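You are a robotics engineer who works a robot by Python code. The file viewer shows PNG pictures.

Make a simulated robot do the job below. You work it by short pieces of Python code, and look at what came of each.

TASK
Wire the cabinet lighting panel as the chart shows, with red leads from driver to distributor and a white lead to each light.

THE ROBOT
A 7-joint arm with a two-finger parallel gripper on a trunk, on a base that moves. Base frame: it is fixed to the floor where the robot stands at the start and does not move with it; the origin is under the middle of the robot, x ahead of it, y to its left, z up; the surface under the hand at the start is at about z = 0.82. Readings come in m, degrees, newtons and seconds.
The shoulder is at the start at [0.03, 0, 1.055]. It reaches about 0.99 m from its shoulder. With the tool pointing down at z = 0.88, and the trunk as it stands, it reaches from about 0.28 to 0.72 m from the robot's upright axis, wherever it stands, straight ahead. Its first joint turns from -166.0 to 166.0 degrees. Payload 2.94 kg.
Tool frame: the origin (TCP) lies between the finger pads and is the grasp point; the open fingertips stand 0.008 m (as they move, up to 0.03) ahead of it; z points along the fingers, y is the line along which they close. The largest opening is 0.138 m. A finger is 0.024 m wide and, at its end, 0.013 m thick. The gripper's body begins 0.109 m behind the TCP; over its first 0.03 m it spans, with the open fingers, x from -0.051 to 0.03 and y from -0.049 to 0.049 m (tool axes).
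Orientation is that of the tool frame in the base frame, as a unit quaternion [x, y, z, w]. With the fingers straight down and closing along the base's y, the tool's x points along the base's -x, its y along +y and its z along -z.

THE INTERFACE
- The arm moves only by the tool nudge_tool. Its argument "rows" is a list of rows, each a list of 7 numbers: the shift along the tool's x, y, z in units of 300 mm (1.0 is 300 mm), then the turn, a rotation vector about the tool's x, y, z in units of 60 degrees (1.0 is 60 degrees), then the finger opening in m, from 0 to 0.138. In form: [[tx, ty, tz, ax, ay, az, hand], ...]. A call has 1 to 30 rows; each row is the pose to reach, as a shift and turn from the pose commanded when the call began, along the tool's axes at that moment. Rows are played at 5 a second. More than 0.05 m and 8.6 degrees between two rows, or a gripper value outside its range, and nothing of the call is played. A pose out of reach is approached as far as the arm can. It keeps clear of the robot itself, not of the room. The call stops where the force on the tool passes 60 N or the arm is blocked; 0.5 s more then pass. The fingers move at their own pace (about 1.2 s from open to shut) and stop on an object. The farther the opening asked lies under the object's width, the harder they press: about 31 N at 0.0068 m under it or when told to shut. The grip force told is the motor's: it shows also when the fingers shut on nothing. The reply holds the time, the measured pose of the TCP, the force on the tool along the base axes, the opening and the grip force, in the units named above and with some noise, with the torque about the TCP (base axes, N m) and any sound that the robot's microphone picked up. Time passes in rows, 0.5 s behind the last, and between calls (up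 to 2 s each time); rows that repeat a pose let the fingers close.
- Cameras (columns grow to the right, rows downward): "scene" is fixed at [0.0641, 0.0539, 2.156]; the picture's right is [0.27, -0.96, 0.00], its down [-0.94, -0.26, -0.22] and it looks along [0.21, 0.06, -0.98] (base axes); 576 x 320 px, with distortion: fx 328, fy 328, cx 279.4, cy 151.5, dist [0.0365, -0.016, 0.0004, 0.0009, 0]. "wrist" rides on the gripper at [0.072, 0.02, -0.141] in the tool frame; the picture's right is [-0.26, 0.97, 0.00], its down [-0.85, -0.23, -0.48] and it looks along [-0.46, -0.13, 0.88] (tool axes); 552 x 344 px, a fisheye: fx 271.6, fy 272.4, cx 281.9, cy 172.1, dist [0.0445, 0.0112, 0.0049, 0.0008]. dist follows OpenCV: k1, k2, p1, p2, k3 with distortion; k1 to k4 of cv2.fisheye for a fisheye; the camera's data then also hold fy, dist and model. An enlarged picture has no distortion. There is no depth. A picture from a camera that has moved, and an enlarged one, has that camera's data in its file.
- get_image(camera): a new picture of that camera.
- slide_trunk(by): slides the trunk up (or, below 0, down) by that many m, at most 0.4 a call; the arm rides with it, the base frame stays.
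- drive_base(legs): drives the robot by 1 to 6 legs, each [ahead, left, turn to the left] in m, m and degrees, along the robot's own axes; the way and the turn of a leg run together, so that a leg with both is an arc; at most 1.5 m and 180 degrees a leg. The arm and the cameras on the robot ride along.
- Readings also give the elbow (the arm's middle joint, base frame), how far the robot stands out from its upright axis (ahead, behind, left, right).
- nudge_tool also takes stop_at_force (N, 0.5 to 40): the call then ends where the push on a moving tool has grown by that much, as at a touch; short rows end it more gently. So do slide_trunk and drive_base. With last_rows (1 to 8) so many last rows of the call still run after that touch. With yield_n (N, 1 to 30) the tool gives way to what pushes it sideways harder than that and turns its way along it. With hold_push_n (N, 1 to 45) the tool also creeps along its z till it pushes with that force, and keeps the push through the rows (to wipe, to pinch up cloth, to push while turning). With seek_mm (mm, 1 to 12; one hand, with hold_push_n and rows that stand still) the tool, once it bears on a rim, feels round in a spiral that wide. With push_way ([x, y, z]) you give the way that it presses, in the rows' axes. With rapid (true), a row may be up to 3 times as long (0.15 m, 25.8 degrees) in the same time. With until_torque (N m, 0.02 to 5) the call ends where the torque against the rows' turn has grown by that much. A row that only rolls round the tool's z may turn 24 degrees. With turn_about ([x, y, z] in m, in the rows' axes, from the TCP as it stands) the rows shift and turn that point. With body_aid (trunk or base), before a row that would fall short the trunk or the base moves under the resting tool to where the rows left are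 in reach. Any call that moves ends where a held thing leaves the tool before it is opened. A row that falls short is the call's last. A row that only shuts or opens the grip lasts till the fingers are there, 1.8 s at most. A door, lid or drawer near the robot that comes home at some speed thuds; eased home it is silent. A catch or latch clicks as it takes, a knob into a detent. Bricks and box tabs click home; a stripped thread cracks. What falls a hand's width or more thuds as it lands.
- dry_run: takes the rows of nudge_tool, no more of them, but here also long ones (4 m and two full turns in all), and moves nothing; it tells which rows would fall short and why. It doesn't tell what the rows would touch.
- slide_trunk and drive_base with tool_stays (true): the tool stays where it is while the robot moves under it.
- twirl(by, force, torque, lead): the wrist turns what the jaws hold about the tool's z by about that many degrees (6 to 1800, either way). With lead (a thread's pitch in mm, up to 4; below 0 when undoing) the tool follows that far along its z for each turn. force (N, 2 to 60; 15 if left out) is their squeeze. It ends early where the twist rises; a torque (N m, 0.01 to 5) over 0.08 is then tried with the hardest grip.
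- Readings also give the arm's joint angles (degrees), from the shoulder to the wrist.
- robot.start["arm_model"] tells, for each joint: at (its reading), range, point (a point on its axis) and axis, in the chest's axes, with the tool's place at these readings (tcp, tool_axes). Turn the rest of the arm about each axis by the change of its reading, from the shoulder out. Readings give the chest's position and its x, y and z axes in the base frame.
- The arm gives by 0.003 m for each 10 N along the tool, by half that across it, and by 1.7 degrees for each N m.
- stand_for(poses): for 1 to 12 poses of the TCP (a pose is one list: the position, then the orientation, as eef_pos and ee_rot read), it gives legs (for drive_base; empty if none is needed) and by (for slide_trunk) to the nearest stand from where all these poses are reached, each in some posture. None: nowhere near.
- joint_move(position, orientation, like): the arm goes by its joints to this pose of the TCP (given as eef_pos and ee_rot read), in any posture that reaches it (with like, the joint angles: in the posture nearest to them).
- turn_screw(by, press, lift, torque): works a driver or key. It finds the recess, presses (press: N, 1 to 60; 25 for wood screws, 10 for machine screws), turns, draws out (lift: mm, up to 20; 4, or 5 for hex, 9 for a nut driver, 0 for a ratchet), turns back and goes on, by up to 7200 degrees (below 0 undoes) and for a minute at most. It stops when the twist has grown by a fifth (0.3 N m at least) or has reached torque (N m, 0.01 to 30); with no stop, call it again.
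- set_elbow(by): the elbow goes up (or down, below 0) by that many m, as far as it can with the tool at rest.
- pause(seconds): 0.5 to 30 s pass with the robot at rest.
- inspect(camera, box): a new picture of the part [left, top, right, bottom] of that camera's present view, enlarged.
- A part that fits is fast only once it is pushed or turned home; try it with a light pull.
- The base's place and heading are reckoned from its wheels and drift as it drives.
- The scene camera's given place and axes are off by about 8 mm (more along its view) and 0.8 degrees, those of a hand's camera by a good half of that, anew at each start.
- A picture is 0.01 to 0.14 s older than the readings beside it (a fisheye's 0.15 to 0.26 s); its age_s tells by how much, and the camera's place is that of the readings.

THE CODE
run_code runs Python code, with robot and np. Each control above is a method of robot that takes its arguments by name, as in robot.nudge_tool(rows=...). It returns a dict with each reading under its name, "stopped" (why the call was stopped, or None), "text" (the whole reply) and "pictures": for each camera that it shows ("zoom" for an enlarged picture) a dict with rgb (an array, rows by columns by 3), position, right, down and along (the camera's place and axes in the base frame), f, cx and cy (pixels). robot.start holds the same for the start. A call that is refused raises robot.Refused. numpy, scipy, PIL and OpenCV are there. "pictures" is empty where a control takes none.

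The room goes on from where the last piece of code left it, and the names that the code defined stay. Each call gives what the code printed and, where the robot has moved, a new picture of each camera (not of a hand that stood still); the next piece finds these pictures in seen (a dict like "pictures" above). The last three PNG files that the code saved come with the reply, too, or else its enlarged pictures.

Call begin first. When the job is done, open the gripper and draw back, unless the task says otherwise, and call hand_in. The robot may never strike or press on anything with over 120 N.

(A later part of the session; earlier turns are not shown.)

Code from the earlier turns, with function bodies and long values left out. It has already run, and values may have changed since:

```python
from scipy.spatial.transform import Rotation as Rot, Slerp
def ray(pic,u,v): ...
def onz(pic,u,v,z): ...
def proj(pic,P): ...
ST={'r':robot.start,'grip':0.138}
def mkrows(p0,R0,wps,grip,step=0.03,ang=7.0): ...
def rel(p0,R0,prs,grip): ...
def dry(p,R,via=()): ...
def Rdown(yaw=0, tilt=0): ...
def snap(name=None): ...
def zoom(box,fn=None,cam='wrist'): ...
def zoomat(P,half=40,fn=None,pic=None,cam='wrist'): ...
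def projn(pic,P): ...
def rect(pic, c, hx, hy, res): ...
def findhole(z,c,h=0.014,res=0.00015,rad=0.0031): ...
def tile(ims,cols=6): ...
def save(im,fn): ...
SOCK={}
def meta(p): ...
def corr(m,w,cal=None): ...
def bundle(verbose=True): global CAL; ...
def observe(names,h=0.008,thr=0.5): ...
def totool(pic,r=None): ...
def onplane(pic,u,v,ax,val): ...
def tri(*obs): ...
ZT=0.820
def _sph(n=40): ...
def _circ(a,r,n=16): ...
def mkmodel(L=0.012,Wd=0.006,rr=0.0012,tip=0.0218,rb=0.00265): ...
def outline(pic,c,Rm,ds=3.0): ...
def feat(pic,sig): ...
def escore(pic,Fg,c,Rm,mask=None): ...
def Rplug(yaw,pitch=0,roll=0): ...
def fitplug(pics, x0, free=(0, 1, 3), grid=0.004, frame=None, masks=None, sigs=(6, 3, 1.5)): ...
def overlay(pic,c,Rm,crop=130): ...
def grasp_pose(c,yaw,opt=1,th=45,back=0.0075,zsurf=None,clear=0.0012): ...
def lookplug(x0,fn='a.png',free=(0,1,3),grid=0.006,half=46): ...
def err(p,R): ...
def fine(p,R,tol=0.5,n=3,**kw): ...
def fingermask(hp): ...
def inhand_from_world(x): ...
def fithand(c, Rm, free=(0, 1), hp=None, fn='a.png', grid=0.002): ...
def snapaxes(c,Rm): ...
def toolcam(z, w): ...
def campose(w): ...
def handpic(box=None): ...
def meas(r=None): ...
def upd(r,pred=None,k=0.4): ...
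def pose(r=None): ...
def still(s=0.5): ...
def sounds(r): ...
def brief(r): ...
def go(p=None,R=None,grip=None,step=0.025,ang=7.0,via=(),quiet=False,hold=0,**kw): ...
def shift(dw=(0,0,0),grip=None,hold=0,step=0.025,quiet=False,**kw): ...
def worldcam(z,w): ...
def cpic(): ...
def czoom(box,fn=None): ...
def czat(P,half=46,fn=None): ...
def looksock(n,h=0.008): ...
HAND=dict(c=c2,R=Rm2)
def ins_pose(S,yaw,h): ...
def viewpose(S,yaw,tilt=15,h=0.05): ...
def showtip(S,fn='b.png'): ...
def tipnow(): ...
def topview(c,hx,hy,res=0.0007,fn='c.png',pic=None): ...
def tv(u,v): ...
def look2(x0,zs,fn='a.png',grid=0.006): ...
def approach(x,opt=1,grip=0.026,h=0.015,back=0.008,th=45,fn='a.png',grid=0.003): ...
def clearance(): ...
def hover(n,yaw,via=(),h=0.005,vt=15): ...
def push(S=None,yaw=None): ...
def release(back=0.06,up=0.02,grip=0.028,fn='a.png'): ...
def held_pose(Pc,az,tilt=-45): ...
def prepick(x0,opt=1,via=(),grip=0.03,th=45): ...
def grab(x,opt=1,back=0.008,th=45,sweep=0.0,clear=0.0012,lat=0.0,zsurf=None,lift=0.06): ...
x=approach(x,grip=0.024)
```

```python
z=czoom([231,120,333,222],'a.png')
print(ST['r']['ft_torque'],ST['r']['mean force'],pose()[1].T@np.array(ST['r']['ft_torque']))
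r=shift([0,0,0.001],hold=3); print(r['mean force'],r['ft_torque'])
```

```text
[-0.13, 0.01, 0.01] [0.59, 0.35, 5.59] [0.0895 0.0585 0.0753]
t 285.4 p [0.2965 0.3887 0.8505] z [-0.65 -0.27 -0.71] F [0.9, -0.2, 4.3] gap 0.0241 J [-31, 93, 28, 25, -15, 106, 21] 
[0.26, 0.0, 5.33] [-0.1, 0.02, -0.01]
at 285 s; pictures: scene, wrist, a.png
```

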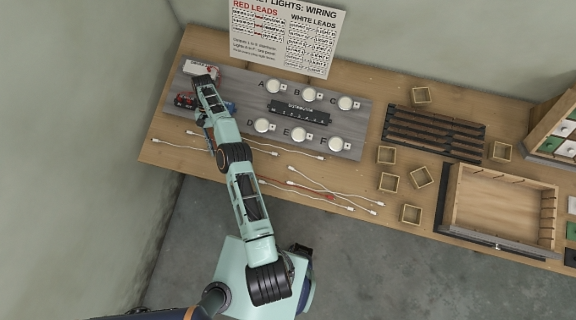

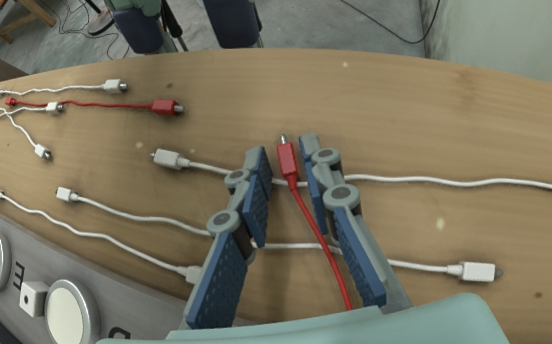

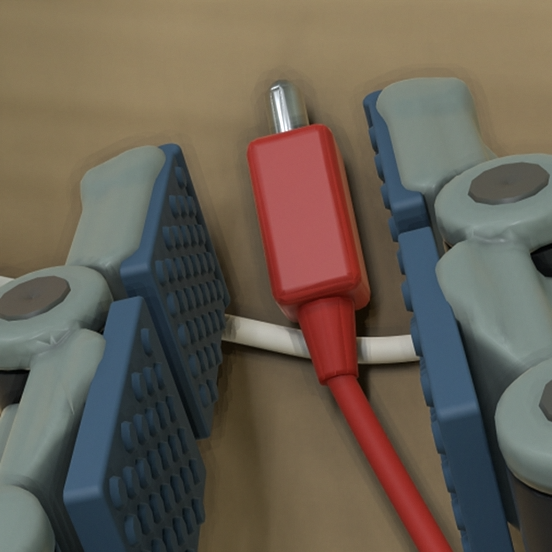

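```python
shift([0,0,0.012],step=0.006,hold=1); still()
x,z=lookplug(x,grid=0.002)
ok=grab(x,back=0.0065,zsurf=ZT,sweep=0.008)
```

```text
t 286.3 p [0.2963 0.3886 0.8625] z [-0.65 -0.27 -0.71] F [-0.3, 0.1, -0.3] gap 0.0241 J [-29, 90, 28, 30, -15, 105, 21] 
plug [  0.2801   0.3829   0.8268 202.2361   4.       0.    ] score 0.682
at grasp F [-0.18, -0.27, 0.55] [ 0.2 -0.3  0.3]
expected c [-3.7  0.5 28.5] gap 0.0118
inhand d [ 0.44 -0.09  0.  ] [0. 0. 0.] score 0.675 c [-3.4  0.1 28.9] axis [0.657 0.    0.754] tip [10.9  0.1 45.3]
t 293.6 p [0.2965 0.3893 0.9096] z [-0.66 -0.26 -0.71] F [0.3, 0.2, -0.1] gap 0.0118 J [-28, 83, 28, 37, -13, 105, 23] 
inhand d [0.1  0.02 0.  ] [0. 0. 0.] score 0.684 c [-3.4  0.1 28.9] axis [0.657 0.    0.754] tip [10.9  0.1 45.4]
corner clearance mm 3.0
at 294 s; pictures: scene, wrist, a.png, b.png
```

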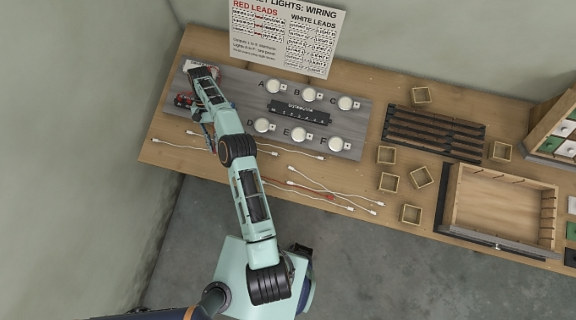

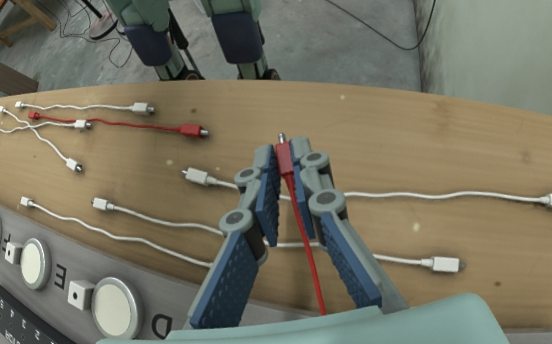

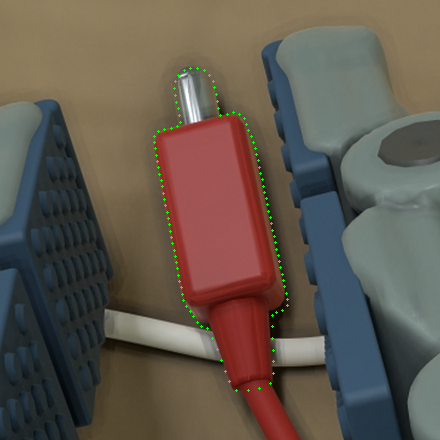

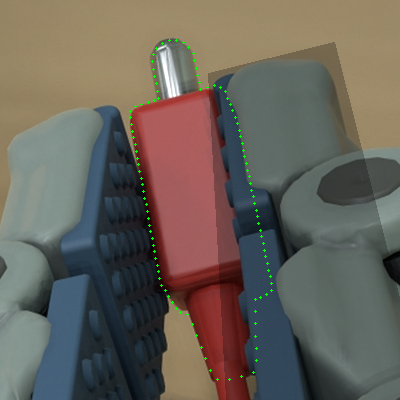

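```python
for n in SOCK: SOCK[n]=SOCK[n]+[0.002,0.0003,0]
S=hover('dIN',15,via=[(np.array([0.35,0.41,0.98]),Rdown(20,-20))])
```

```text
t 296.0 p [0.4635 0.4334 0.9698] z [ 0.25  0.07 -0.97] F [-0.6, -0.9, -0.3] gap 0.0118 J [-25, 52, 21, 78, -33, 41, 45] 
socket dIN d [ 0.1 -1. ] score 0.77
t 298.9 p [0.4495 0.4282 0.92  ] z [ 0.64  0.17 -0.75] F [0.0, 0.5, -0.5] gap 0.0118 J [-78, 62, -45, 103, -45, -12, 96] 
inhand d [-0.01  0.03  0.  ] [0. 0. 0.] score 0.68 c [-3.4  0.  28.9] axis [0.657 0.    0.754] tip [10.9  0.  45.4]
tip-S mm [ 0.9 -0.4  5.3]
near: lat mm 0.2 radial -2.0 score 0.58
tip-S mm [ 1.  -0.6  5.3]
at 299 s; pictures: scene, wrist, b.png
```

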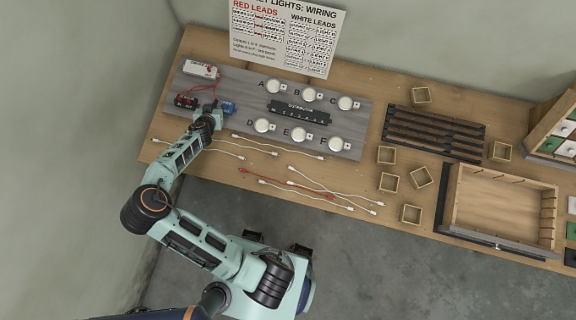

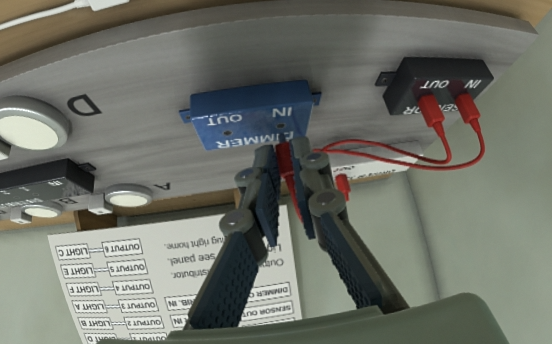

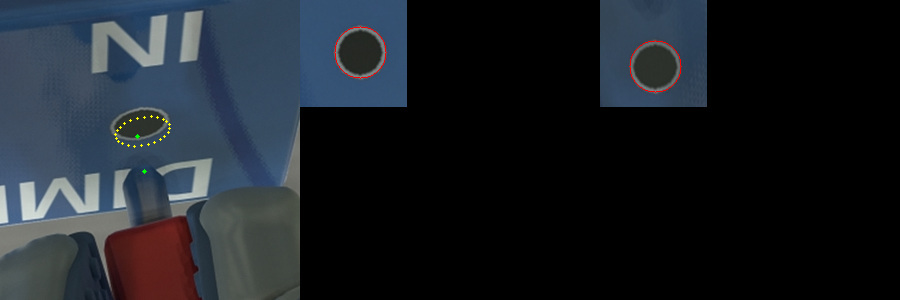

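```python
print(ST['r']['elbow'],ST['r']['stands out'])
if push():
    release(grip=0.026,fn='c.png')
    go([0.31,0.27,1.0],Rdown(-20,0),grip=0.06); still()
    x,x1=prepick([0.242,0.263,ZT+0.006,88,0,0],via=[(np.array([0.28,0.26,0.97]),Rdown(-70,-20))])
```

```text
[0.0241, 0.3644, 1.3668] [0.582, 0.283, 0.412, 0.283]
entry [ 0.4  0.  -5.5] [-0.26  0.24  3.17]
(-3.8,6) (-5.2,6) (-6.8,9) t 304.9 p [0.4491 0.4286 0.9055] z [ 0.64  0.17 -0.75] F [-1.3, -1.7, 7.0] gap 0.0118 J [-79, 65, -46, 103, -42, -13, 96]  heard: snap
(-9.2,8) (-11.5,9) (-13.0,14) snapped True F [-2.01 -1.67 14.39]
t 312.2 p [0.4098 0.4183 0.9683] z [ 0.63  0.17 -0.75] F [0.4, 0.6, 0.1] gap 0.0262 J [-84, 52, -47, 113, -47, -10, 95] 
t 314.2 p [0.31   0.27   1.0005] z [ 0. -0. -1.] F [0.7, 0.7, 0.5] gap 0.0602 J [-14, 28, 19, 114, -14, 39, 62] 
first [ 0.2435  0.2599  0.826  88.5532  0.      0.    ] 0.73
every row is in reach
t 317.7 p [0.2426 0.2417 0.8993] z [ 0.02  0.71 -0.71] F [-0.6, 0.1, -0.2] gap 0.0303 J [46, 64, 47, 135, 32, 4, 43] 
flat [ 0.2429  0.2598  0.826  88.9145  0.      0.    ] 0.7 
free2 [ 0.2429  0.2599  0.826  89.2795  5.8036 -0.2895] 0.71 
free1 [ 0.2435  0.2596  0.826  88.5078  7.7496 -1.637 ] 0.75
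at 318 s; pictures: scene, wrist, c.png, a.png
```

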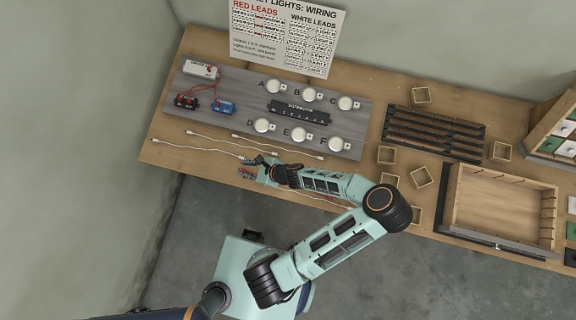

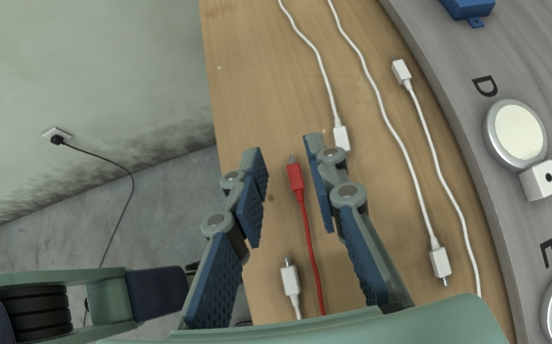

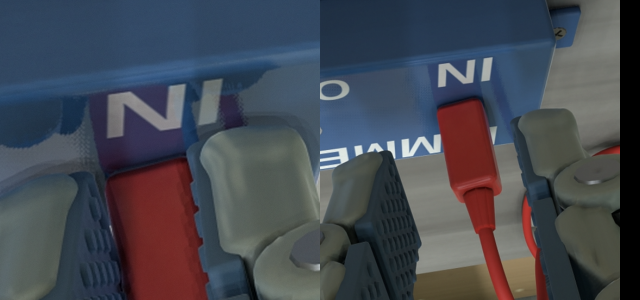

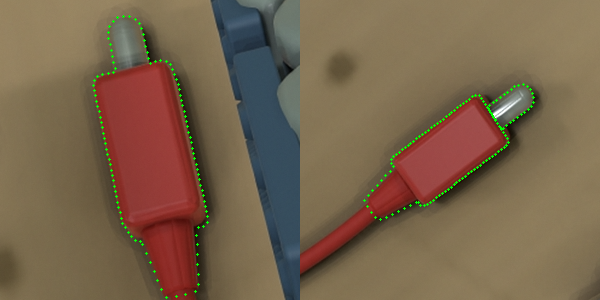

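```python
x=approach(x,grip=0.026)
ok=grab(x)
def peel_wps(Pf,Rend,rad=0.32,top=0.42,n=4):
    p0,R0=pose(); c0=p0+R0@HAND['c']; d=c0-Pf; hd=d.copy(); hd[2]=0; h=hd/np.linalg.norm(hd)
    e0=np.arctan2(d[2],np.linalg.norm(hd)); r0=np.linalg.norm(d); rv=Rot.from_matrix(R0.T@Rend).as_rotvec(); W=[]
    out=-Rend[:,0].copy(); out[2]=0; out/=np.linalg.norm(out)
    for i in range(1,n+1):
        s=i/n; e=e0+(np.pi/2-e0)*s; rr=r0+(rad-r0)*min(1,2*s)-0.03*s
        R=R0@Rot.from_rotvec(rv*s).as_matrix(); c=Pf+rr*(h*np.cos(e)+np.array([0,0,np.sin(e)]))-out*0.04*s
        W.append((c-R@HAND['c'],R))
    W.append((W[-1][0]+[0,0,top-rad+0.03],Rend)); return W
if ok:
    W=peel_wps(np.array([0.235,-0.10,0.826]),Rdown(-20,10))
    for w_ in W: print(w_[0])
    r=dry(*W[-1],via=W[:-1])
```

```text
plug [ 0.2443  0.2612  0.826  88.9173  0.      0.    ] score 0.702
at grasp F [-0.32, -0.32, 0.1] [-0.6 -0.2  0.1]
expected c [-3.6  0.3 30.1] gap 0.012
inhand d [-1.06 -0.11  0.  ] [0. 0. 0.] score 0.662 c [-4.4  0.1 29.3] axis [0.707 0.    0.707] tip [11.1  0.1 44.7]
t 324.3 p [0.2437 0.2435 0.9097] z [ 0.01  0.71 -0.71] F [-0.7, 0.1, 0.5] gap 0.012 J [45, 61, 47, 135, 33, 5, 44] 
inhand d [0.17 0.08 0.  ] [0. 0. 0.] score 0.7 c [-4.2  0.  29.4] axis [0.707 0.    0.707] tip [11.2  0.  44.8]
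corner clearance mm 1.9
[0.2332 0.1829 1.0186]
[0.2201 0.0975 1.0876]
[0.2051 0.0116 1.1347]
[ 0.1887 -0.0832  1.1443]
[ 0.1887 -0.0832  1.2743]
every row is in reach
at 324 s; pictures: scene, wrist, a.png, b.png
```

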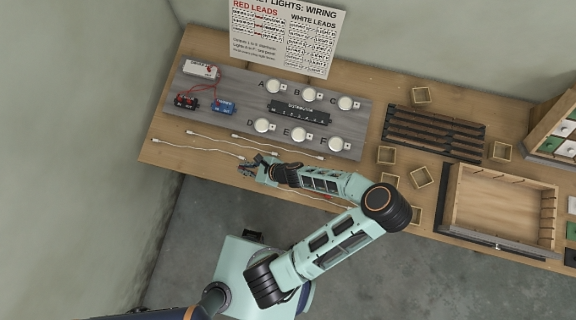

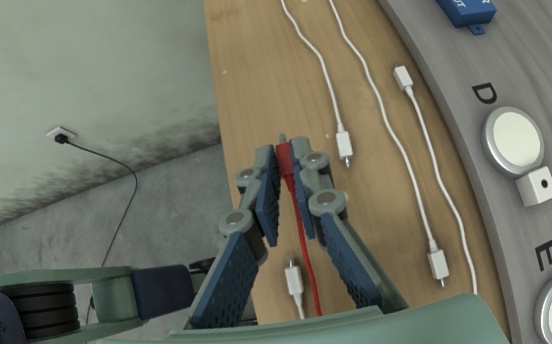

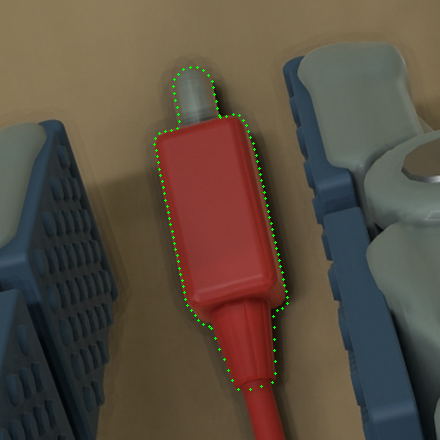

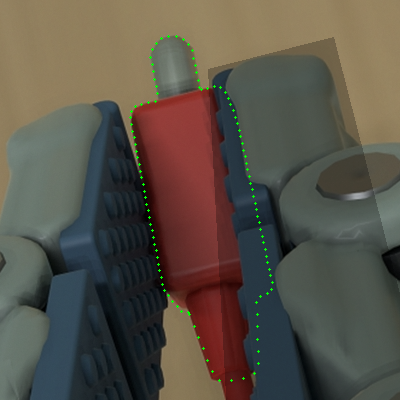

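```python
go(*W[-1],via=W[:-1],step=0.015,ang=4)
go([0.16,0.36,1.26],Rdown(-30,20),via=[(np.array([0.22,0.14,1.28]),Rdown(-25,15))],step=0.012); still(2.0)
go([0.15,0.355,1.17],Rdown(-30,20),step=0.01); still(1.0)
z=czat([0.23,0.33,0.83],80,'a.png')
```

```text
t 333.9 p [ 0.1887 -0.0836  1.2736] z [ 0.16 -0.06 -0.98] F [-0.5, 0.7, 1.3] gap 0.012 J [79, -30, 32, 122, 21, 75, -32] 
SHORT time_s: 341.4
eef_pos: [0.1795, 0.2848, 1.2672]
ee_rot: [0.239, 0.958, -0.038, 0.151]
contact_force: [-0.1, -0.5, -0.2]
ft_torque: [-0.01, 0.01, -0.01]
finger_gap: 0.012
finger_force: 31.0
joint angles: [73.7, -82.1, 41.8, 112.8, 55.8, 111.0, 5.5]
elbow: [-0.1477, 0.3912, 1.2914]
out of reach, approached as far as the arm can: row 3 (row 3: the arm would meet the robot's body; short by 0.01 m and 0.0 degrees)
joints allow a turn about the tool's z of: [160.0, 0.0]
trunk travel left (down, up): [-0.44, 0.014]
robot x, y, heading: [-0.0994, 0.0444, 0.2]
stands out: [0.307, 0.283, 0.413, 0.283]
chest position: [-0.0996, 0.0467, 1.2175]
chest axes: [[1.0, 0.0033, -0.0001], [-0.0033, 1.0, 0.0], [0.0001, 0.0, 1.0]]
t 341.4 p [0.1795 0.2848 1.2672] z [ 0.27 -0.15 -0.95] F [-0.1, -0.5, -0.2] gap 0.012 J [73, -82, 41, 112, 55, 111, 5] short
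SHORT time_s: 343.7
eef_pos: [0.1794, 0.2849, 1.2673]
ee_rot: [0.242, 0.957, -0.042, 0.153]
contact_force: [-0.6, 0.7, -0.1]
ft_torque: [0.0, -0.03, 0.03]
finger_gap: 0.012
finger_force: 30.8
joint angles: [73.8, -82.3, 41.8, 112.5, 55.6, 111.0, 6.0]
elbow: [-0.1466, 0.3937, 1.2924]
out of reach, approached as far as the arm can: row 1 (row 1: the arm would meet the robot's body; short by 0.009 m and 0.0 degrees)
joints allow a turn about the tool's z of: [160.0, 0.0]
trunk travel left (down, up): [-0.44, 0.014]
robot x, y, heading: [-0.0994, 0.0444, 0.2]
stands out: [0.307, 0.283, 0.413, 0.283]
chest position: [-0.0997, 0.0467, 1.2175]
chest axes: [[1.0, 0.0033, 0.0], [-0.0033, 1.0, 0.0], [0.0, 0.0, 1.0]]
t 343.7 p [0.1794 0.2849 1.2673] z [ 0.27 -0.15 -0.95] F [-0.6, 0.7, -0.1] gap 0.012 J [73, -82, 41, 112, 55, 111, 6] short
at 345 s; pictures: scene, wrist, a.png
```

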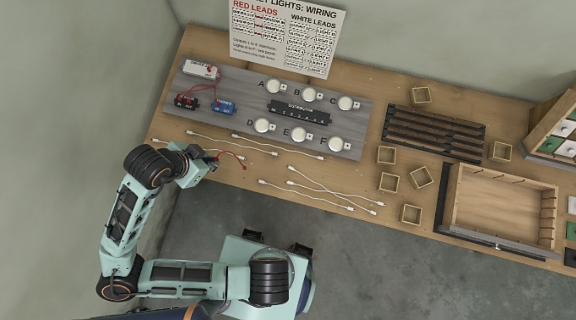

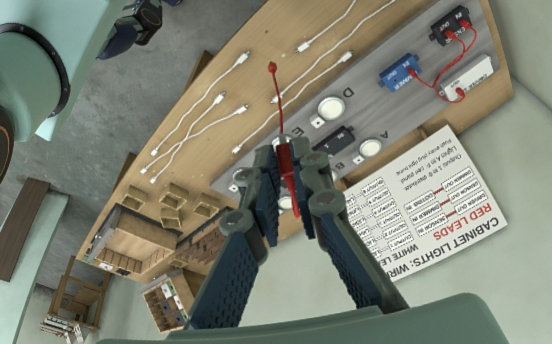

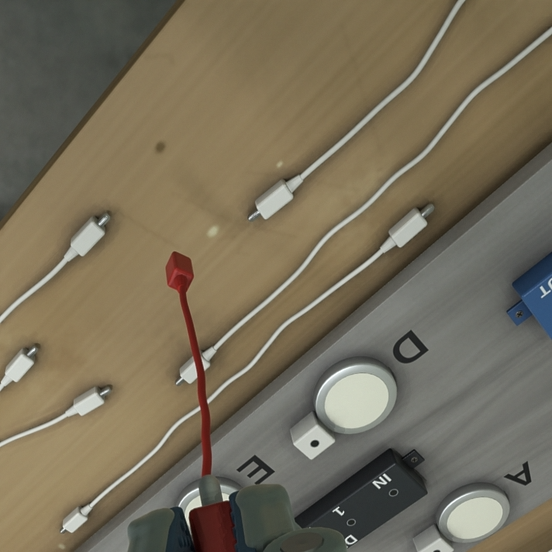

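```python
go([0.25,0.20,1.32],Rdown(-30,10),step=0.012)
def jmove(p,R,like):
    r=upd(robot.joint_move(position=[float(v) for v in p],orientation=[float(v) for v in Rot.from_matrix(R).as_quat()],like=[float(v) for v in like])); brief(r); return r
r=jmove([0.28,0.22,1.33],Rdown(-30,10),[-28,0,0,95,-10,75,60]); print(r['text'])
```

```text
t 347.7 p [0.2498 0.1998 1.3194] z [ 0.15 -0.08 -0.98] F [-0.5, -0.4, 0.3] gap 0.012 J [79, -54, 52, 103, 43, 99, 5] 
Traceback (most recent call last):
  File "code60", line 5, in <module>
    r=jmove([0.28,0.22,1.33],Rdown(-30,10),[-28,0,0,95,-10,75,60]); print(r['text'])
  File "code60", line 4, in jmove
    r=upd(robot.joint_move(position=[float(v) for v in p],orientation=[float(v) for v in Rot.from_matrix(R).as_quat()],like=[float(v) for v in like])); brief(r); return r
          ~~~~~~~~~~~~~~~~^^^^^^^^^^^^^^^^^^^^^^^^^^^^^^^^^^^^^^^^^^^^^^^^^^^^^^^^^^^^^^^^^^^^^^^^^^^^^^^^^^^^^^^^^^^^^^^^^^^^^^^^^^^^^^^^^^^^^^^^^^^
Refused: it found no way there; nothing moved
at 348 s; pictures: scene, wrist
```

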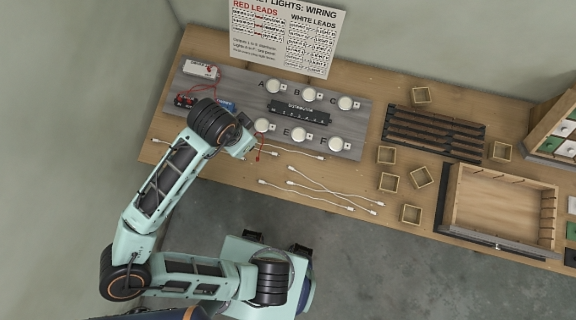

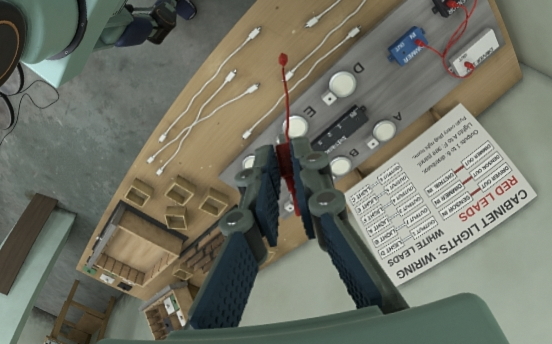

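```python
go([0.33,0.0,1.32],Rdown(-20,5),step=0.012)
print(ST['r']['elbow'])
try:
    r=jmove([0.36,0.0,1.33],Rdown(-20,5),[0,5,0,90,0,80,20]); print(r['elbow'])
except robot.Refused as e: print(e)
```

```text
t 353.9 p [ 0.3305 -0.0001  1.3204] z [ 0.09 -0.03 -1.  ] F [0.1, 0.9, 0.1] gap 0.012 J [109, -31, 72, 95, 31, 89, -17] 
[0.0227, 0.2033, 1.5341]
t 358.5 p [ 0.3602 -0.0004  1.3296] z [ 0.08 -0.03 -1.  ] F [-0.7, -0.8, -0.3] gap 0.012 J [4, 3, -1, 87, -1, 83, 14] 
[-0.013, 0.0418, 1.5769]
at 359 s; pictures: scene, wrist
```

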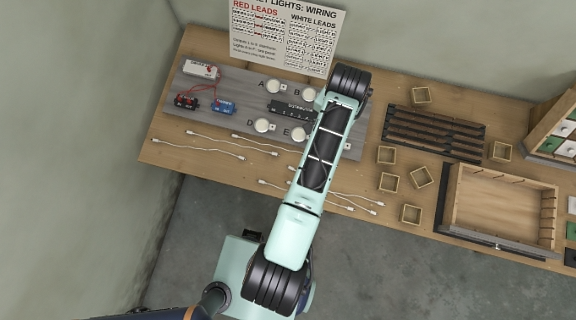

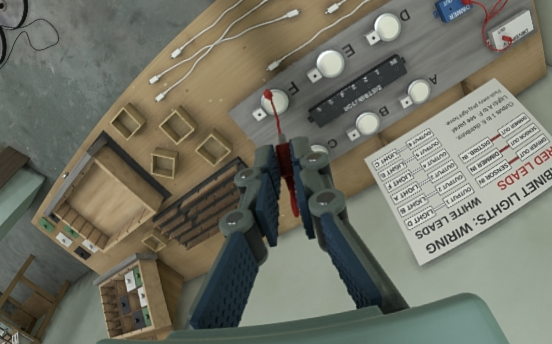

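```python
r=jmove([0.16,0.36,1.28],Rdown(-30,8),[-55,5,0,95,-8,78,85]); still(2.0)
go([0.155,0.355,1.17],Rdown(-30,8),step=0.01); still(1.0)
z=czat([0.23,0.33,0.83],80,'a.png')
```

```text
t 363.3 p [0.1607 0.3602 1.2792] z [ 0.12 -0.07 -0.99] F [-0.6, 0.4, 0.0] gap 0.012 J [-30, 0, 28, 100, -8, 79, 90] 
t 368.1 p [0.155  0.3548 1.1702] z [ 0.12 -0.07 -0.99] F [1.1, 0.5, -0.2] gap 0.012 J [-31, 3, 29, 115, -11, 62, 95]
at 369 s; pictures: scene, wrist, a.png
```

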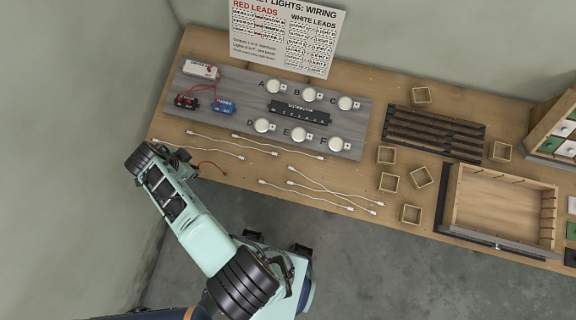

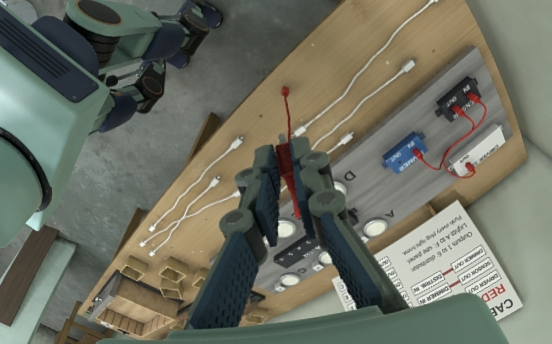

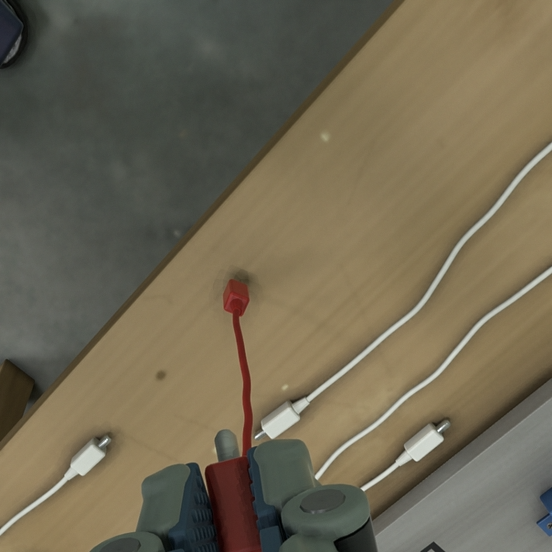

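```python
via=[(np.array([0.19,0.365,1.125]),Rdown(-30,10)),(np.array([0.27,0.385,1.08]),Rdown(-25,12)),(np.array([0.37,0.40,1.02]),Rdown(-12,15))]
go(*via[-1],via=via[:-1],step=0.012)
S=hover('dOUT',0)
```

```text
t 374.1 p [0.3697 0.3992 1.0206] z [ 0.26 -0.05 -0.97] F [0.2, -0.5, -0.9] gap 0.012 J [-29, 37, 20, 96, -36, 45, 83] 
t 375.6 p [0.4647 0.3949 0.9708] z [ 0.26 -0.   -0.97] F [0.1, -0.5, 0.0] gap 0.012 J [-22, 50, 22, 82, -39, 44, 63] 
socket dOUT d [-0.8 -0.1] score 0.75
t 378.6 p [0.4467 0.3959 0.9176] z [ 0.71 -0.   -0.71] F [0.4, 0.0, 0.0] gap 0.012 J [-63, 54, -21, 104, -104, 19, 155] 
inhand d [-0.2   0.06  0.  ] [0. 0. 0.] score 0.725 c [-4.4 -0.  29.3] axis [0.707 0.    0.707] tip [11.  -0.  44.7]
tip-S mm [1.  0.7 4.5]
near: lat mm -0.1 radial 0.9 score 0.36
tip-S mm [1.  0.8 4.5]
at 379 s; pictures: scene, wrist, b.png
```

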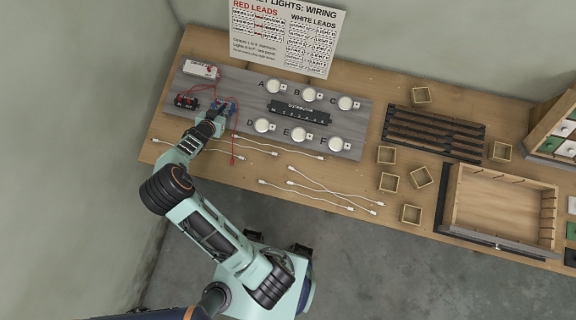

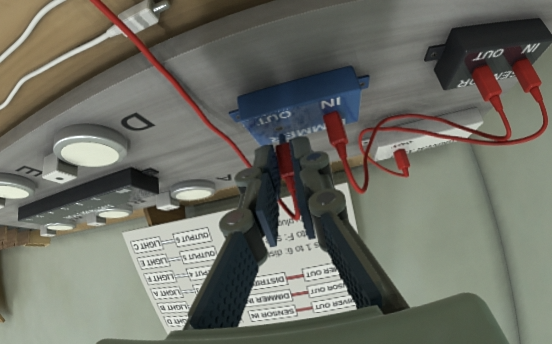

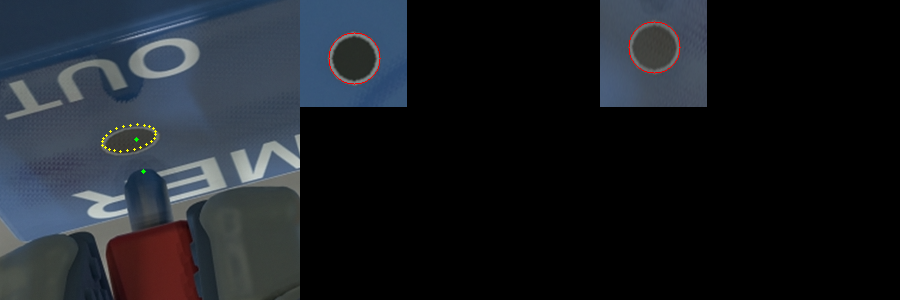

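```python
if push():
    release(grip=0.024)
    go([0.32,0.34,1.02],Rdown(15,-10),grip=0.05); still()
    topview([0.36,0.34,0.826],0.18,0.22);
```

```text
entry [ 0.4 -0.1 -5.8] [ 2.34 -0.17  3.23]
(-6.7,5) (-7.5,7) (-8.7,10) t 384.6 p [0.4464 0.3947 0.9028] z [ 0.71 -0.   -0.7 ] F [0.5, -0.7, 8.5] gap 0.012 J [-62, 56, -19, 103, -106, 20, 158]  heard: snap
(-10.2,8) (-11.3,8) (-12.0,11) (-10.1,15) snapped True F [-0.34  0.27 14.67]
t 392.7 p [0.4038 0.3961 0.9652] z [ 0.71 -0.   -0.71] F [0.2, 0.4, 0.5] gap 0.0241 J [-68, 44, -20, 112, -95, 22, 147] 
t 394.9 p [0.32   0.34   1.0191] z [-0.17 -0.05 -0.98] F [0.6, -0.1, 0.0] gap 0.05 J [-12, 40, 32, 93, -18, 61, 34]
at 395 s; pictures: scene, wrist, a.png, c.png
```

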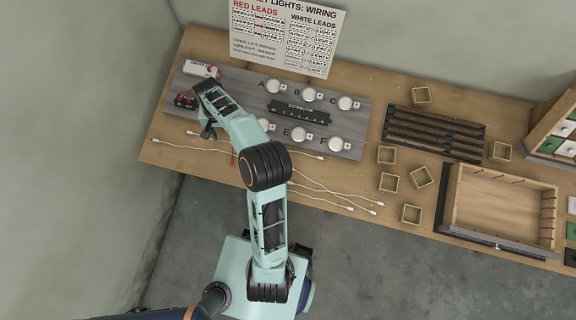

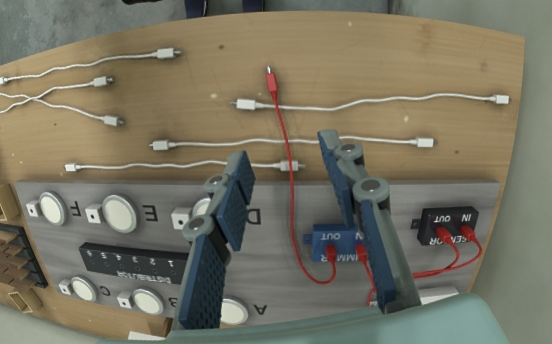

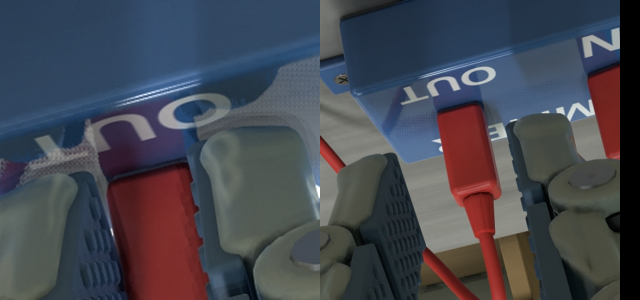

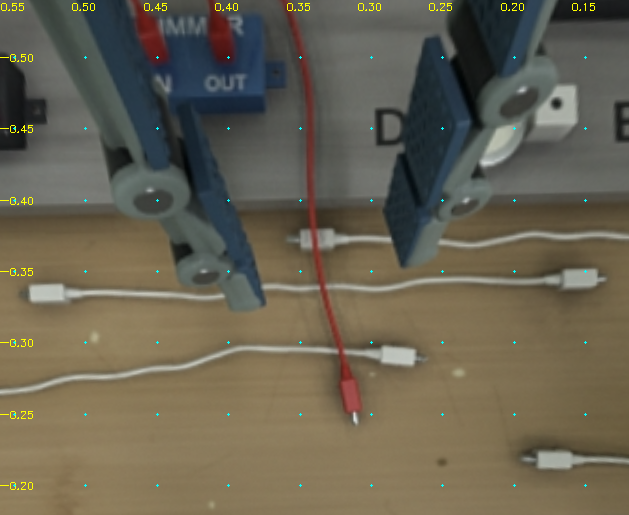

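```python
x,x1=prepick([0.265,0.315,ZT+0.006,188,0,0])
if x1 is not None:
    x=approach(x,grip=0.026)
    ok=grab(x,back=0.0085)
```

```text
first [  0.2644   0.3157   0.826  190.7247   0.       0.    ] 0.74
every row is in reach
t 397.0 p [0.2821 0.3189 0.8991] z [-0.7  -0.13 -0.71] F [-0.8, 0.2, 0.2] gap 0.03 J [-14, 73, 28, 65, -10, 88, 28] 
flat [  0.2657   0.3155   0.826  190.6836   0.       0.    ] 0.68 
free2 [  0.2655   0.3155   0.826  191.3762   7.0302  -2.3016] 0.7 
free1 [  0.2644   0.3156   0.826  190.6907   0.3787   3.3816] 0.75
plug [  0.265    0.3159   0.826  190.7253   0.       0.    ] score 0.665
at grasp F [-1.16, -0.22, 3.02] [0.2 0.  0.4]
expected c [-2.4  0.4 31.2] gap 0.0121
inhand d [0.06 0.06 0.  ] [0. 0. 0.] score 0.673 c [-2.3 -0.1 31.2] axis [0.708 0.    0.706] tip [13.1 -0.1 46.6]
t 403.7 p [0.2855 0.3194 0.9099] z [-0.69 -0.13 -0.71] F [-0.3, 0.1, 0.2] gap 0.0121 J [-14, 72, 29, 64, -10, 89, 28] 
inhand d [0.13 0.03 0.  ] [0. 0. 0.] score 0.681 c [-2.2 -0.1 31.3] axis [0.708 0.    0.706] tip [13.2 -0.1 46.7]
corner clearance mm 4.6
at 404 s; pictures: scene, wrist, a.png, b.png
```

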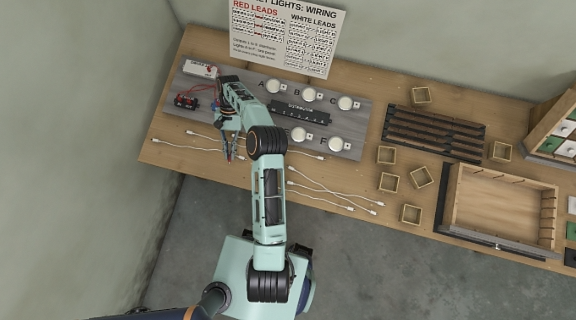

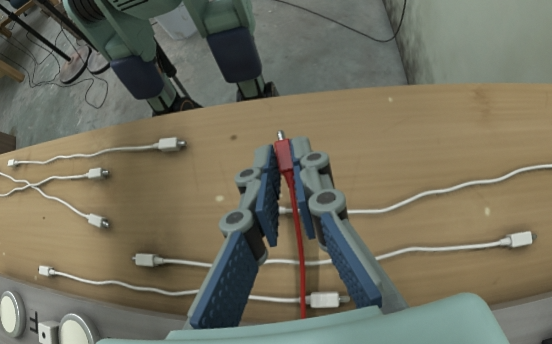

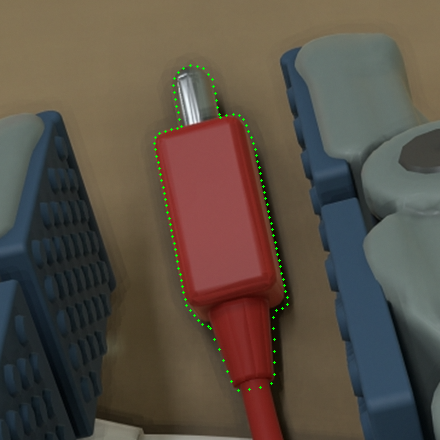

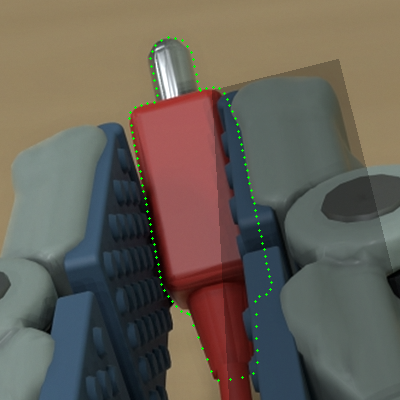

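```python
S=hover('IN',40,via=[(np.array([0.37,0.29,0.98]),Rdown(20,-20))])
```

```text
t 406.8 p [0.527  0.2086 0.9722] z [ 0.2   0.17 -0.97] F [-0.7, 0.5, -0.6] gap 0.0121 J [12, 50, 35, 88, -32, 37, -5] 
socket IN d [-0.5  0.5] score 0.81
t 409.7 p [0.5117 0.1968 0.9209] z [ 0.54  0.45 -0.71] F [-0.9, 0.5, 0.7] gap 0.0121 J [18, 52, 26, 113, -37, -18, -8] 
inhand d [-0.01 -0.03  0.  ] [0. 0. 0.] score 0.666 c [-2.2 -0.1 31.3] axis [0.708 0.    0.706] tip [13.2 -0.1 46.7]
tip-S mm [-0.2  0.1  5. ]
near: lat mm -0.6 radial -1.7 score 0.46
tip-S mm [-0.6  0.6  5. ]
at 410 s; pictures: scene, wrist, b.png
```

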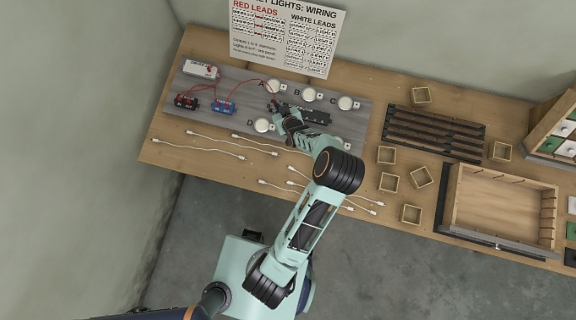

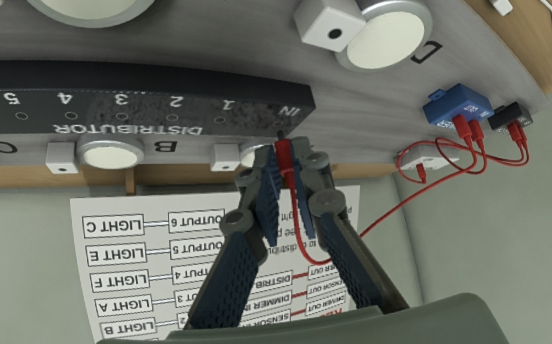

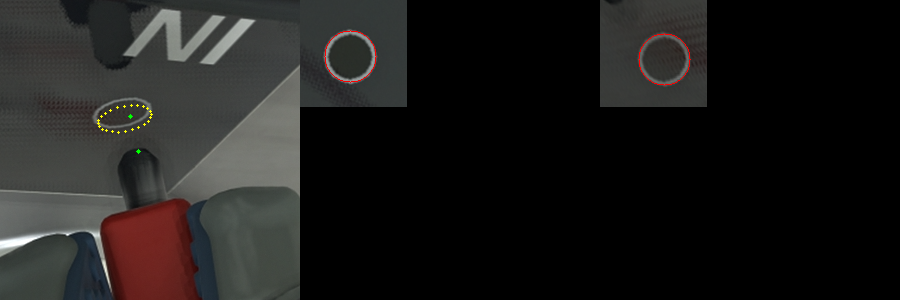

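```python
if push():
    release(grip=0.028)
    go([0.40,0.15,1.08],Rdown(0,35),grip=0.138); still()
    z=czat([0.72,0.17,0.98],110,'b.png'); save(z['rgb'][::-1,::-1].copy(),'b.png')
    go([0.42,0.12,1.06],Rdown(0,-10),grip=0.138); still()
    topview([0.43,0.12,0.84],0.27,0.42,0.0008);
```

```text
entry [-0.  -0.2 -5.3] [ 0.21 -0.12  3.62]
(-6.3,5) (-7.5,8) (-5.9,11) t 415.3 p [0.5113 0.1958 0.9074] z [ 0.55  0.46 -0.7 ] F [-1.2, -1.1, 8.0] gap 0.0121 J [18, 54, 25, 112, -37, -20, -9]  heard: snap
(-8.2,8) (-10.4,9) (-11.7,12) (-12.4,15) snapped True F [-1.19 -1.32 14.88]
t 423.5 p [0.4801 0.1685 0.9671] z [ 0.54  0.46 -0.7 ] F [-0.3, 0.4, -0.1] gap 0.0279 J [28, 44, 32, 121, -42, -16, -5] 
t 425.5 p [0.3997 0.1497 1.0797] z [ 0.57 -0.   -0.82] F [-0.8, -0.6, -0.3] gap 0.1375 J [-65, 15, -51, 134, 31, 3, -12] 
t 428.0 p [0.4199 0.1198 1.0594] z [-0.17  0.   -0.98] F [-0.2, -0.7, 0.3] gap 0.1375 J [-38, 43, -47, 89, 31, 72, -15]
at 429 s; pictures: scene, wrist, a.png, b.png, c.png
```

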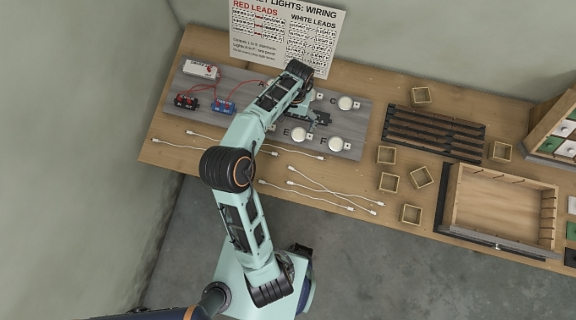

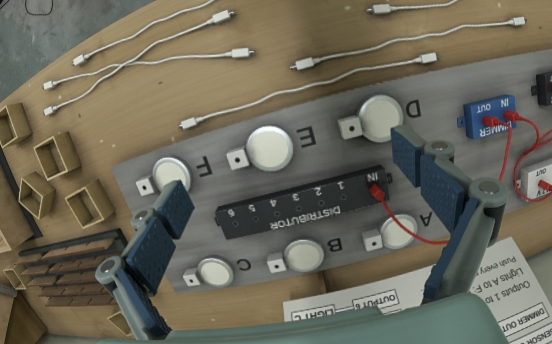

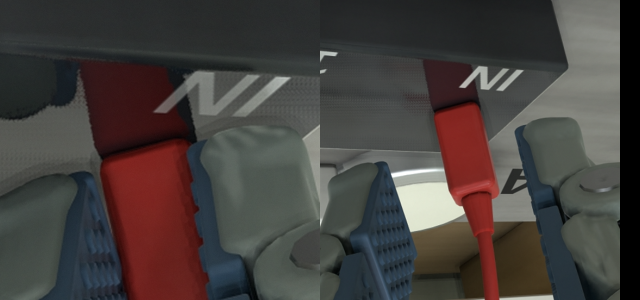

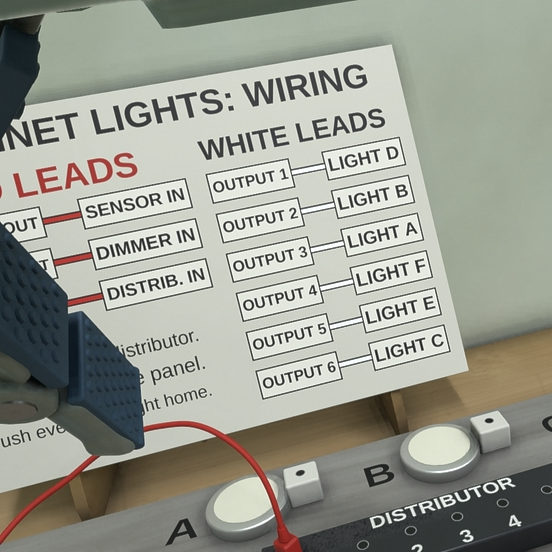

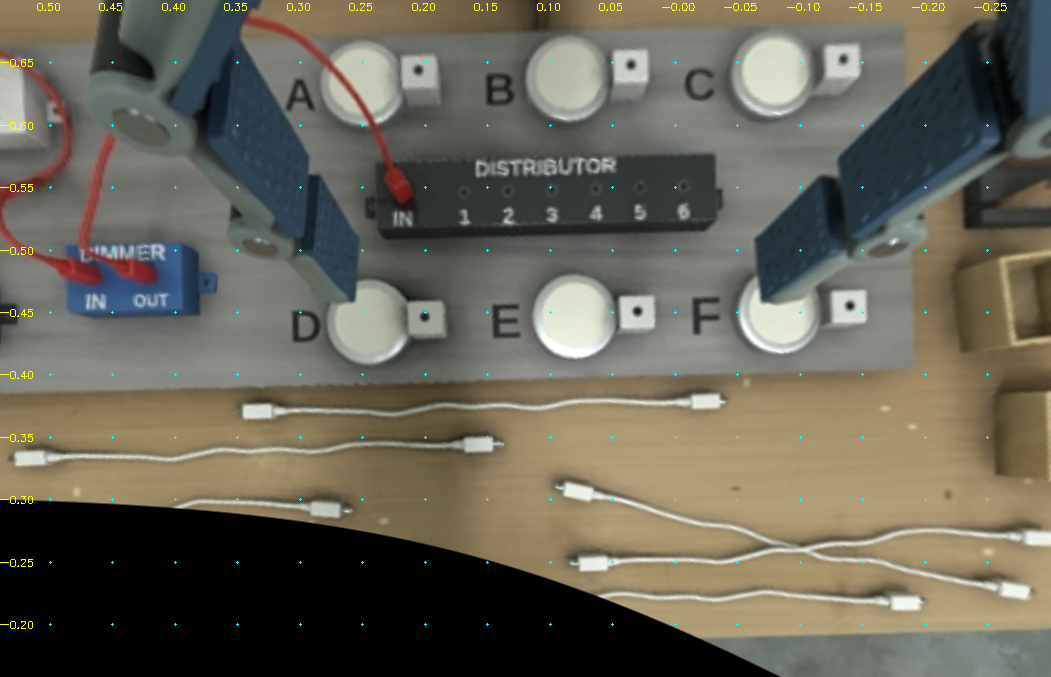

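```python
r=jmove([0.36,0.17,1.0],Rdown(30,-5),[-15,25,0,110,0,45,-10])
shift(grip=0.06,hold=1,quiet=True); still()
x,x1=prepick([0.345,0.156,ZT+0.006,-88,0,0],via=[(np.array([0.35,0.18,0.96]),Rdown(75,-25))])
if x1 is not None:
    x=approach(x,grip=0.022)
```

```text
t 430.6 p [0.3598 0.1694 1.0003] z [-0.07 -0.04 -1.  ] F [0.3, 0.2, 0.5] gap 0.1375 J [-16, 30, 0, 108, -2, 46, -11] 
first [  0.3452   0.1578   0.826  -88.004    0.       0.    ] 0.67
every row is in reach
t 435.1 p [0.3453 0.1758 0.8988] z [ 0.02 -0.71 -0.71] F [0.4, -0.1, -0.4] gap 0.03 J [-39, 57, -2, 93, -37, 64, -26] 
flat [  0.3471   0.1582   0.826  -87.9947   0.       0.    ] 0.59 
free2 [  0.3471   0.1582   0.826  -87.5869   4.1707   0.1337] 0.6 
free1 [  0.3452   0.1578   0.826  -87.7811   1.365    0.7587] 0.68
plug [  0.3459   0.1578   0.826  -88.1265   0.       0.    ] score 0.588
at 437 s; pictures: scene, wrist, a.png
```

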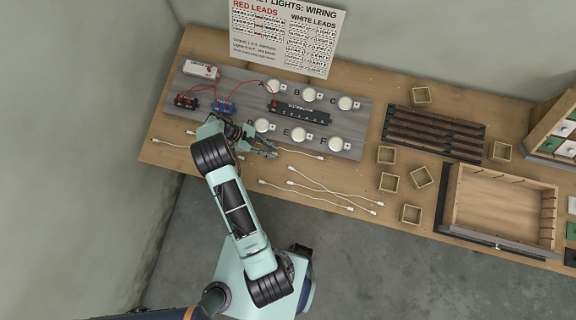

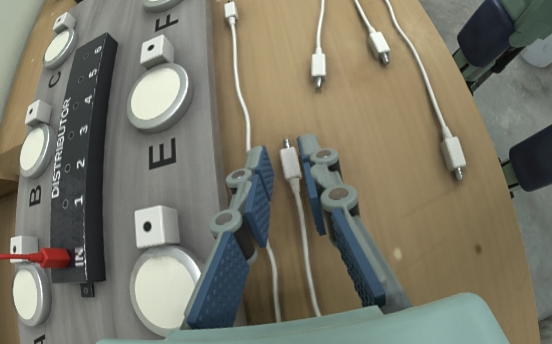

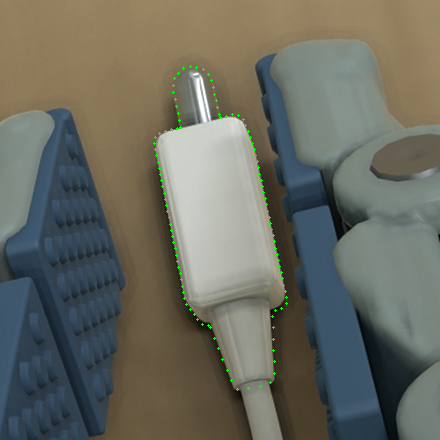

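```python
ok=grab(x,back=0.008)
def hang_over(T,yaw,tilt=0,z=1.27,off=0.07):
    o=np.array([np.cos(np.radians(yaw)),np.sin(np.radians(yaw)),0])
    return np.array([T[0],T[1],z])-o*off,Rdown(yaw,tilt)
if ok:
    W=peel_wps(np.array([0.335,0.50,0.826]),Rdown(50,-5))
    r=dry(*W[-1],via=W[:-1])
    if 'every row' in r['text']:
        go(*W[-1],via=W[:-1],step=0.015,ang=4)
        r=go(*hang_over([0.29,0.16],45,-5),step=0.012); still(2.0)
        if not r['stopped']:
            go(*hang_over([0.29,0.16],45,-5,1.175),step=0.01); still(1.0)
        topview([0.30,0.16,0.826],0.13,0.2,fn='a.png');
```

```text
at grasp F [-0.47, -0.14, -0.24] [-0.4 -0.1  0.5]
expected c [-3.7 -0.8 30.3] gap 0.0118
inhand d [0.09 0.14 0.  ] [0. 0. 0.] score 0.534 c [-3.6 -0.1 30.4] axis [0.707 0.    0.707] tip [11.8 -0.1 45.8]
t 441.7 p [0.3444 0.1767 0.91  ] z [ 0.02 -0.71 -0.71] F [0.7, 1.0, 0.0] gap 0.0118 J [-39, 56, -1, 94, -37, 65, -26] 
inhand d [0.01 0.04 0.  ] [0. 0. 0.] score 0.528 c [-3.6 -0.2 30.4] axis [0.707 0.    0.707] tip [11.8 -0.2 45.8]
corner clearance mm 3.0
every row is in reach
t 450.1 p [0.3084 0.4692 1.2765] z [-0.06 -0.07 -1.  ] F [0.4, -1.1, -0.2] gap 0.0118 J [-44, 37, 7, 48, -4, 99, 0] 
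t 457.3 p [0.2399 0.1111 1.2701] z [-0.06 -0.06 -1.  ] F [-0.3, -0.5, 0.1] gap 0.0118 J [-20, -7, -5, 109, -3, 82, -29] 
t 461.8 p [0.2404 0.1101 1.1745] z [-0.06 -0.06 -1.  ] F [0.0, 0.7, -0.1] gap 0.0118 J [-19, -3, -5, 122, -3, 66, -29]
at 463 s; pictures: scene, wrist, b.png, a.png
```

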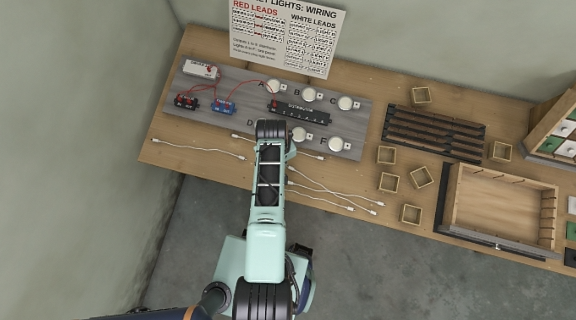

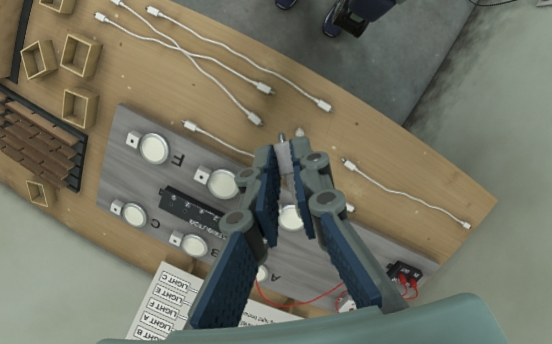

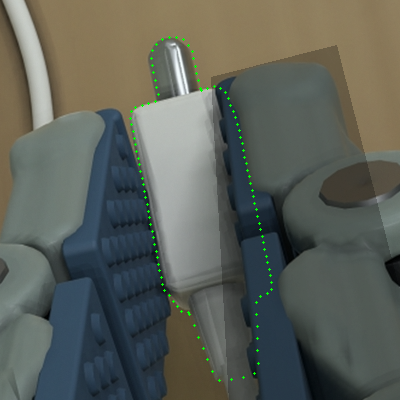

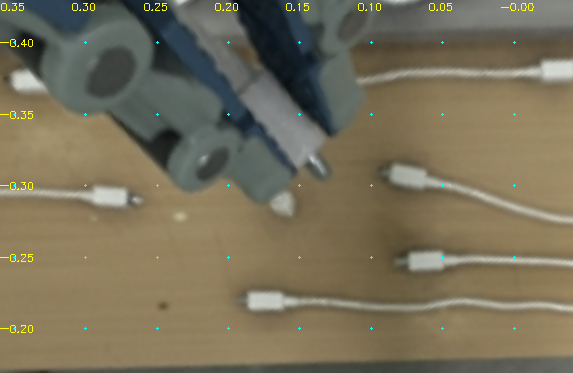

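```python
def lay(n,yaw,yawh):
    p0,R0=pose(); pv,Rv=viewpose(SOCK[n],yaw)
    W=[]
    for s,zz,k in ((0.12,1.125,0.1),(0.38,1.075,0.35),(0.70,1.015,0.7)):
        p=p0+(pv-p0)*s; p[2]=zz; W.append((p,R0@Rot.from_rotvec(k*Rot.from_matrix(R0.T@Rv).as_rotvec()).as_matrix()))
    return go(*W[-1],via=W[:-1],step=0.012)
r=lay('3',10,45)
if not r['stopped']: S=hover('3',10)
```

```text
t 468.1 p [0.4422 0.1043 1.0152] z [ 0.16  0.03 -0.99] F [0.0, -0.8, 0.6] gap 0.0118 J [-13, 29, -10, 107, 10, 34, -23] 
t 469.4 p [0.5284 0.1006 0.9706] z [ 0.25  0.05 -0.97] F [-0.1, -0.5, 0.4] gap 0.0118 J [-11, 42, -9, 94, 15, 29, -17] 
socket 3 d [-1.   0.2] score 0.66
t 472.5 p [0.5094 0.0984 0.9193] z [ 0.7   0.12 -0.71] F [-0.5, 0.5, 0.4] gap 0.0118 J [18, 49, 24, 121, 7, -32, -27] 
inhand d [ 0.01 -0.01  0.  ] [0. 0. 0.] score 0.535 c [-3.6 -0.2 30.4] axis [0.707 0.    0.707] tip [11.8 -0.2 45.8]
tip-S mm [-0.1  0.2  5.1]
near: lat mm -0.2 radial -2.2 score 0.46
tip-S mm [-0.2  0.4  5.1]
at 473 s; pictures: scene, wrist, b.png
```

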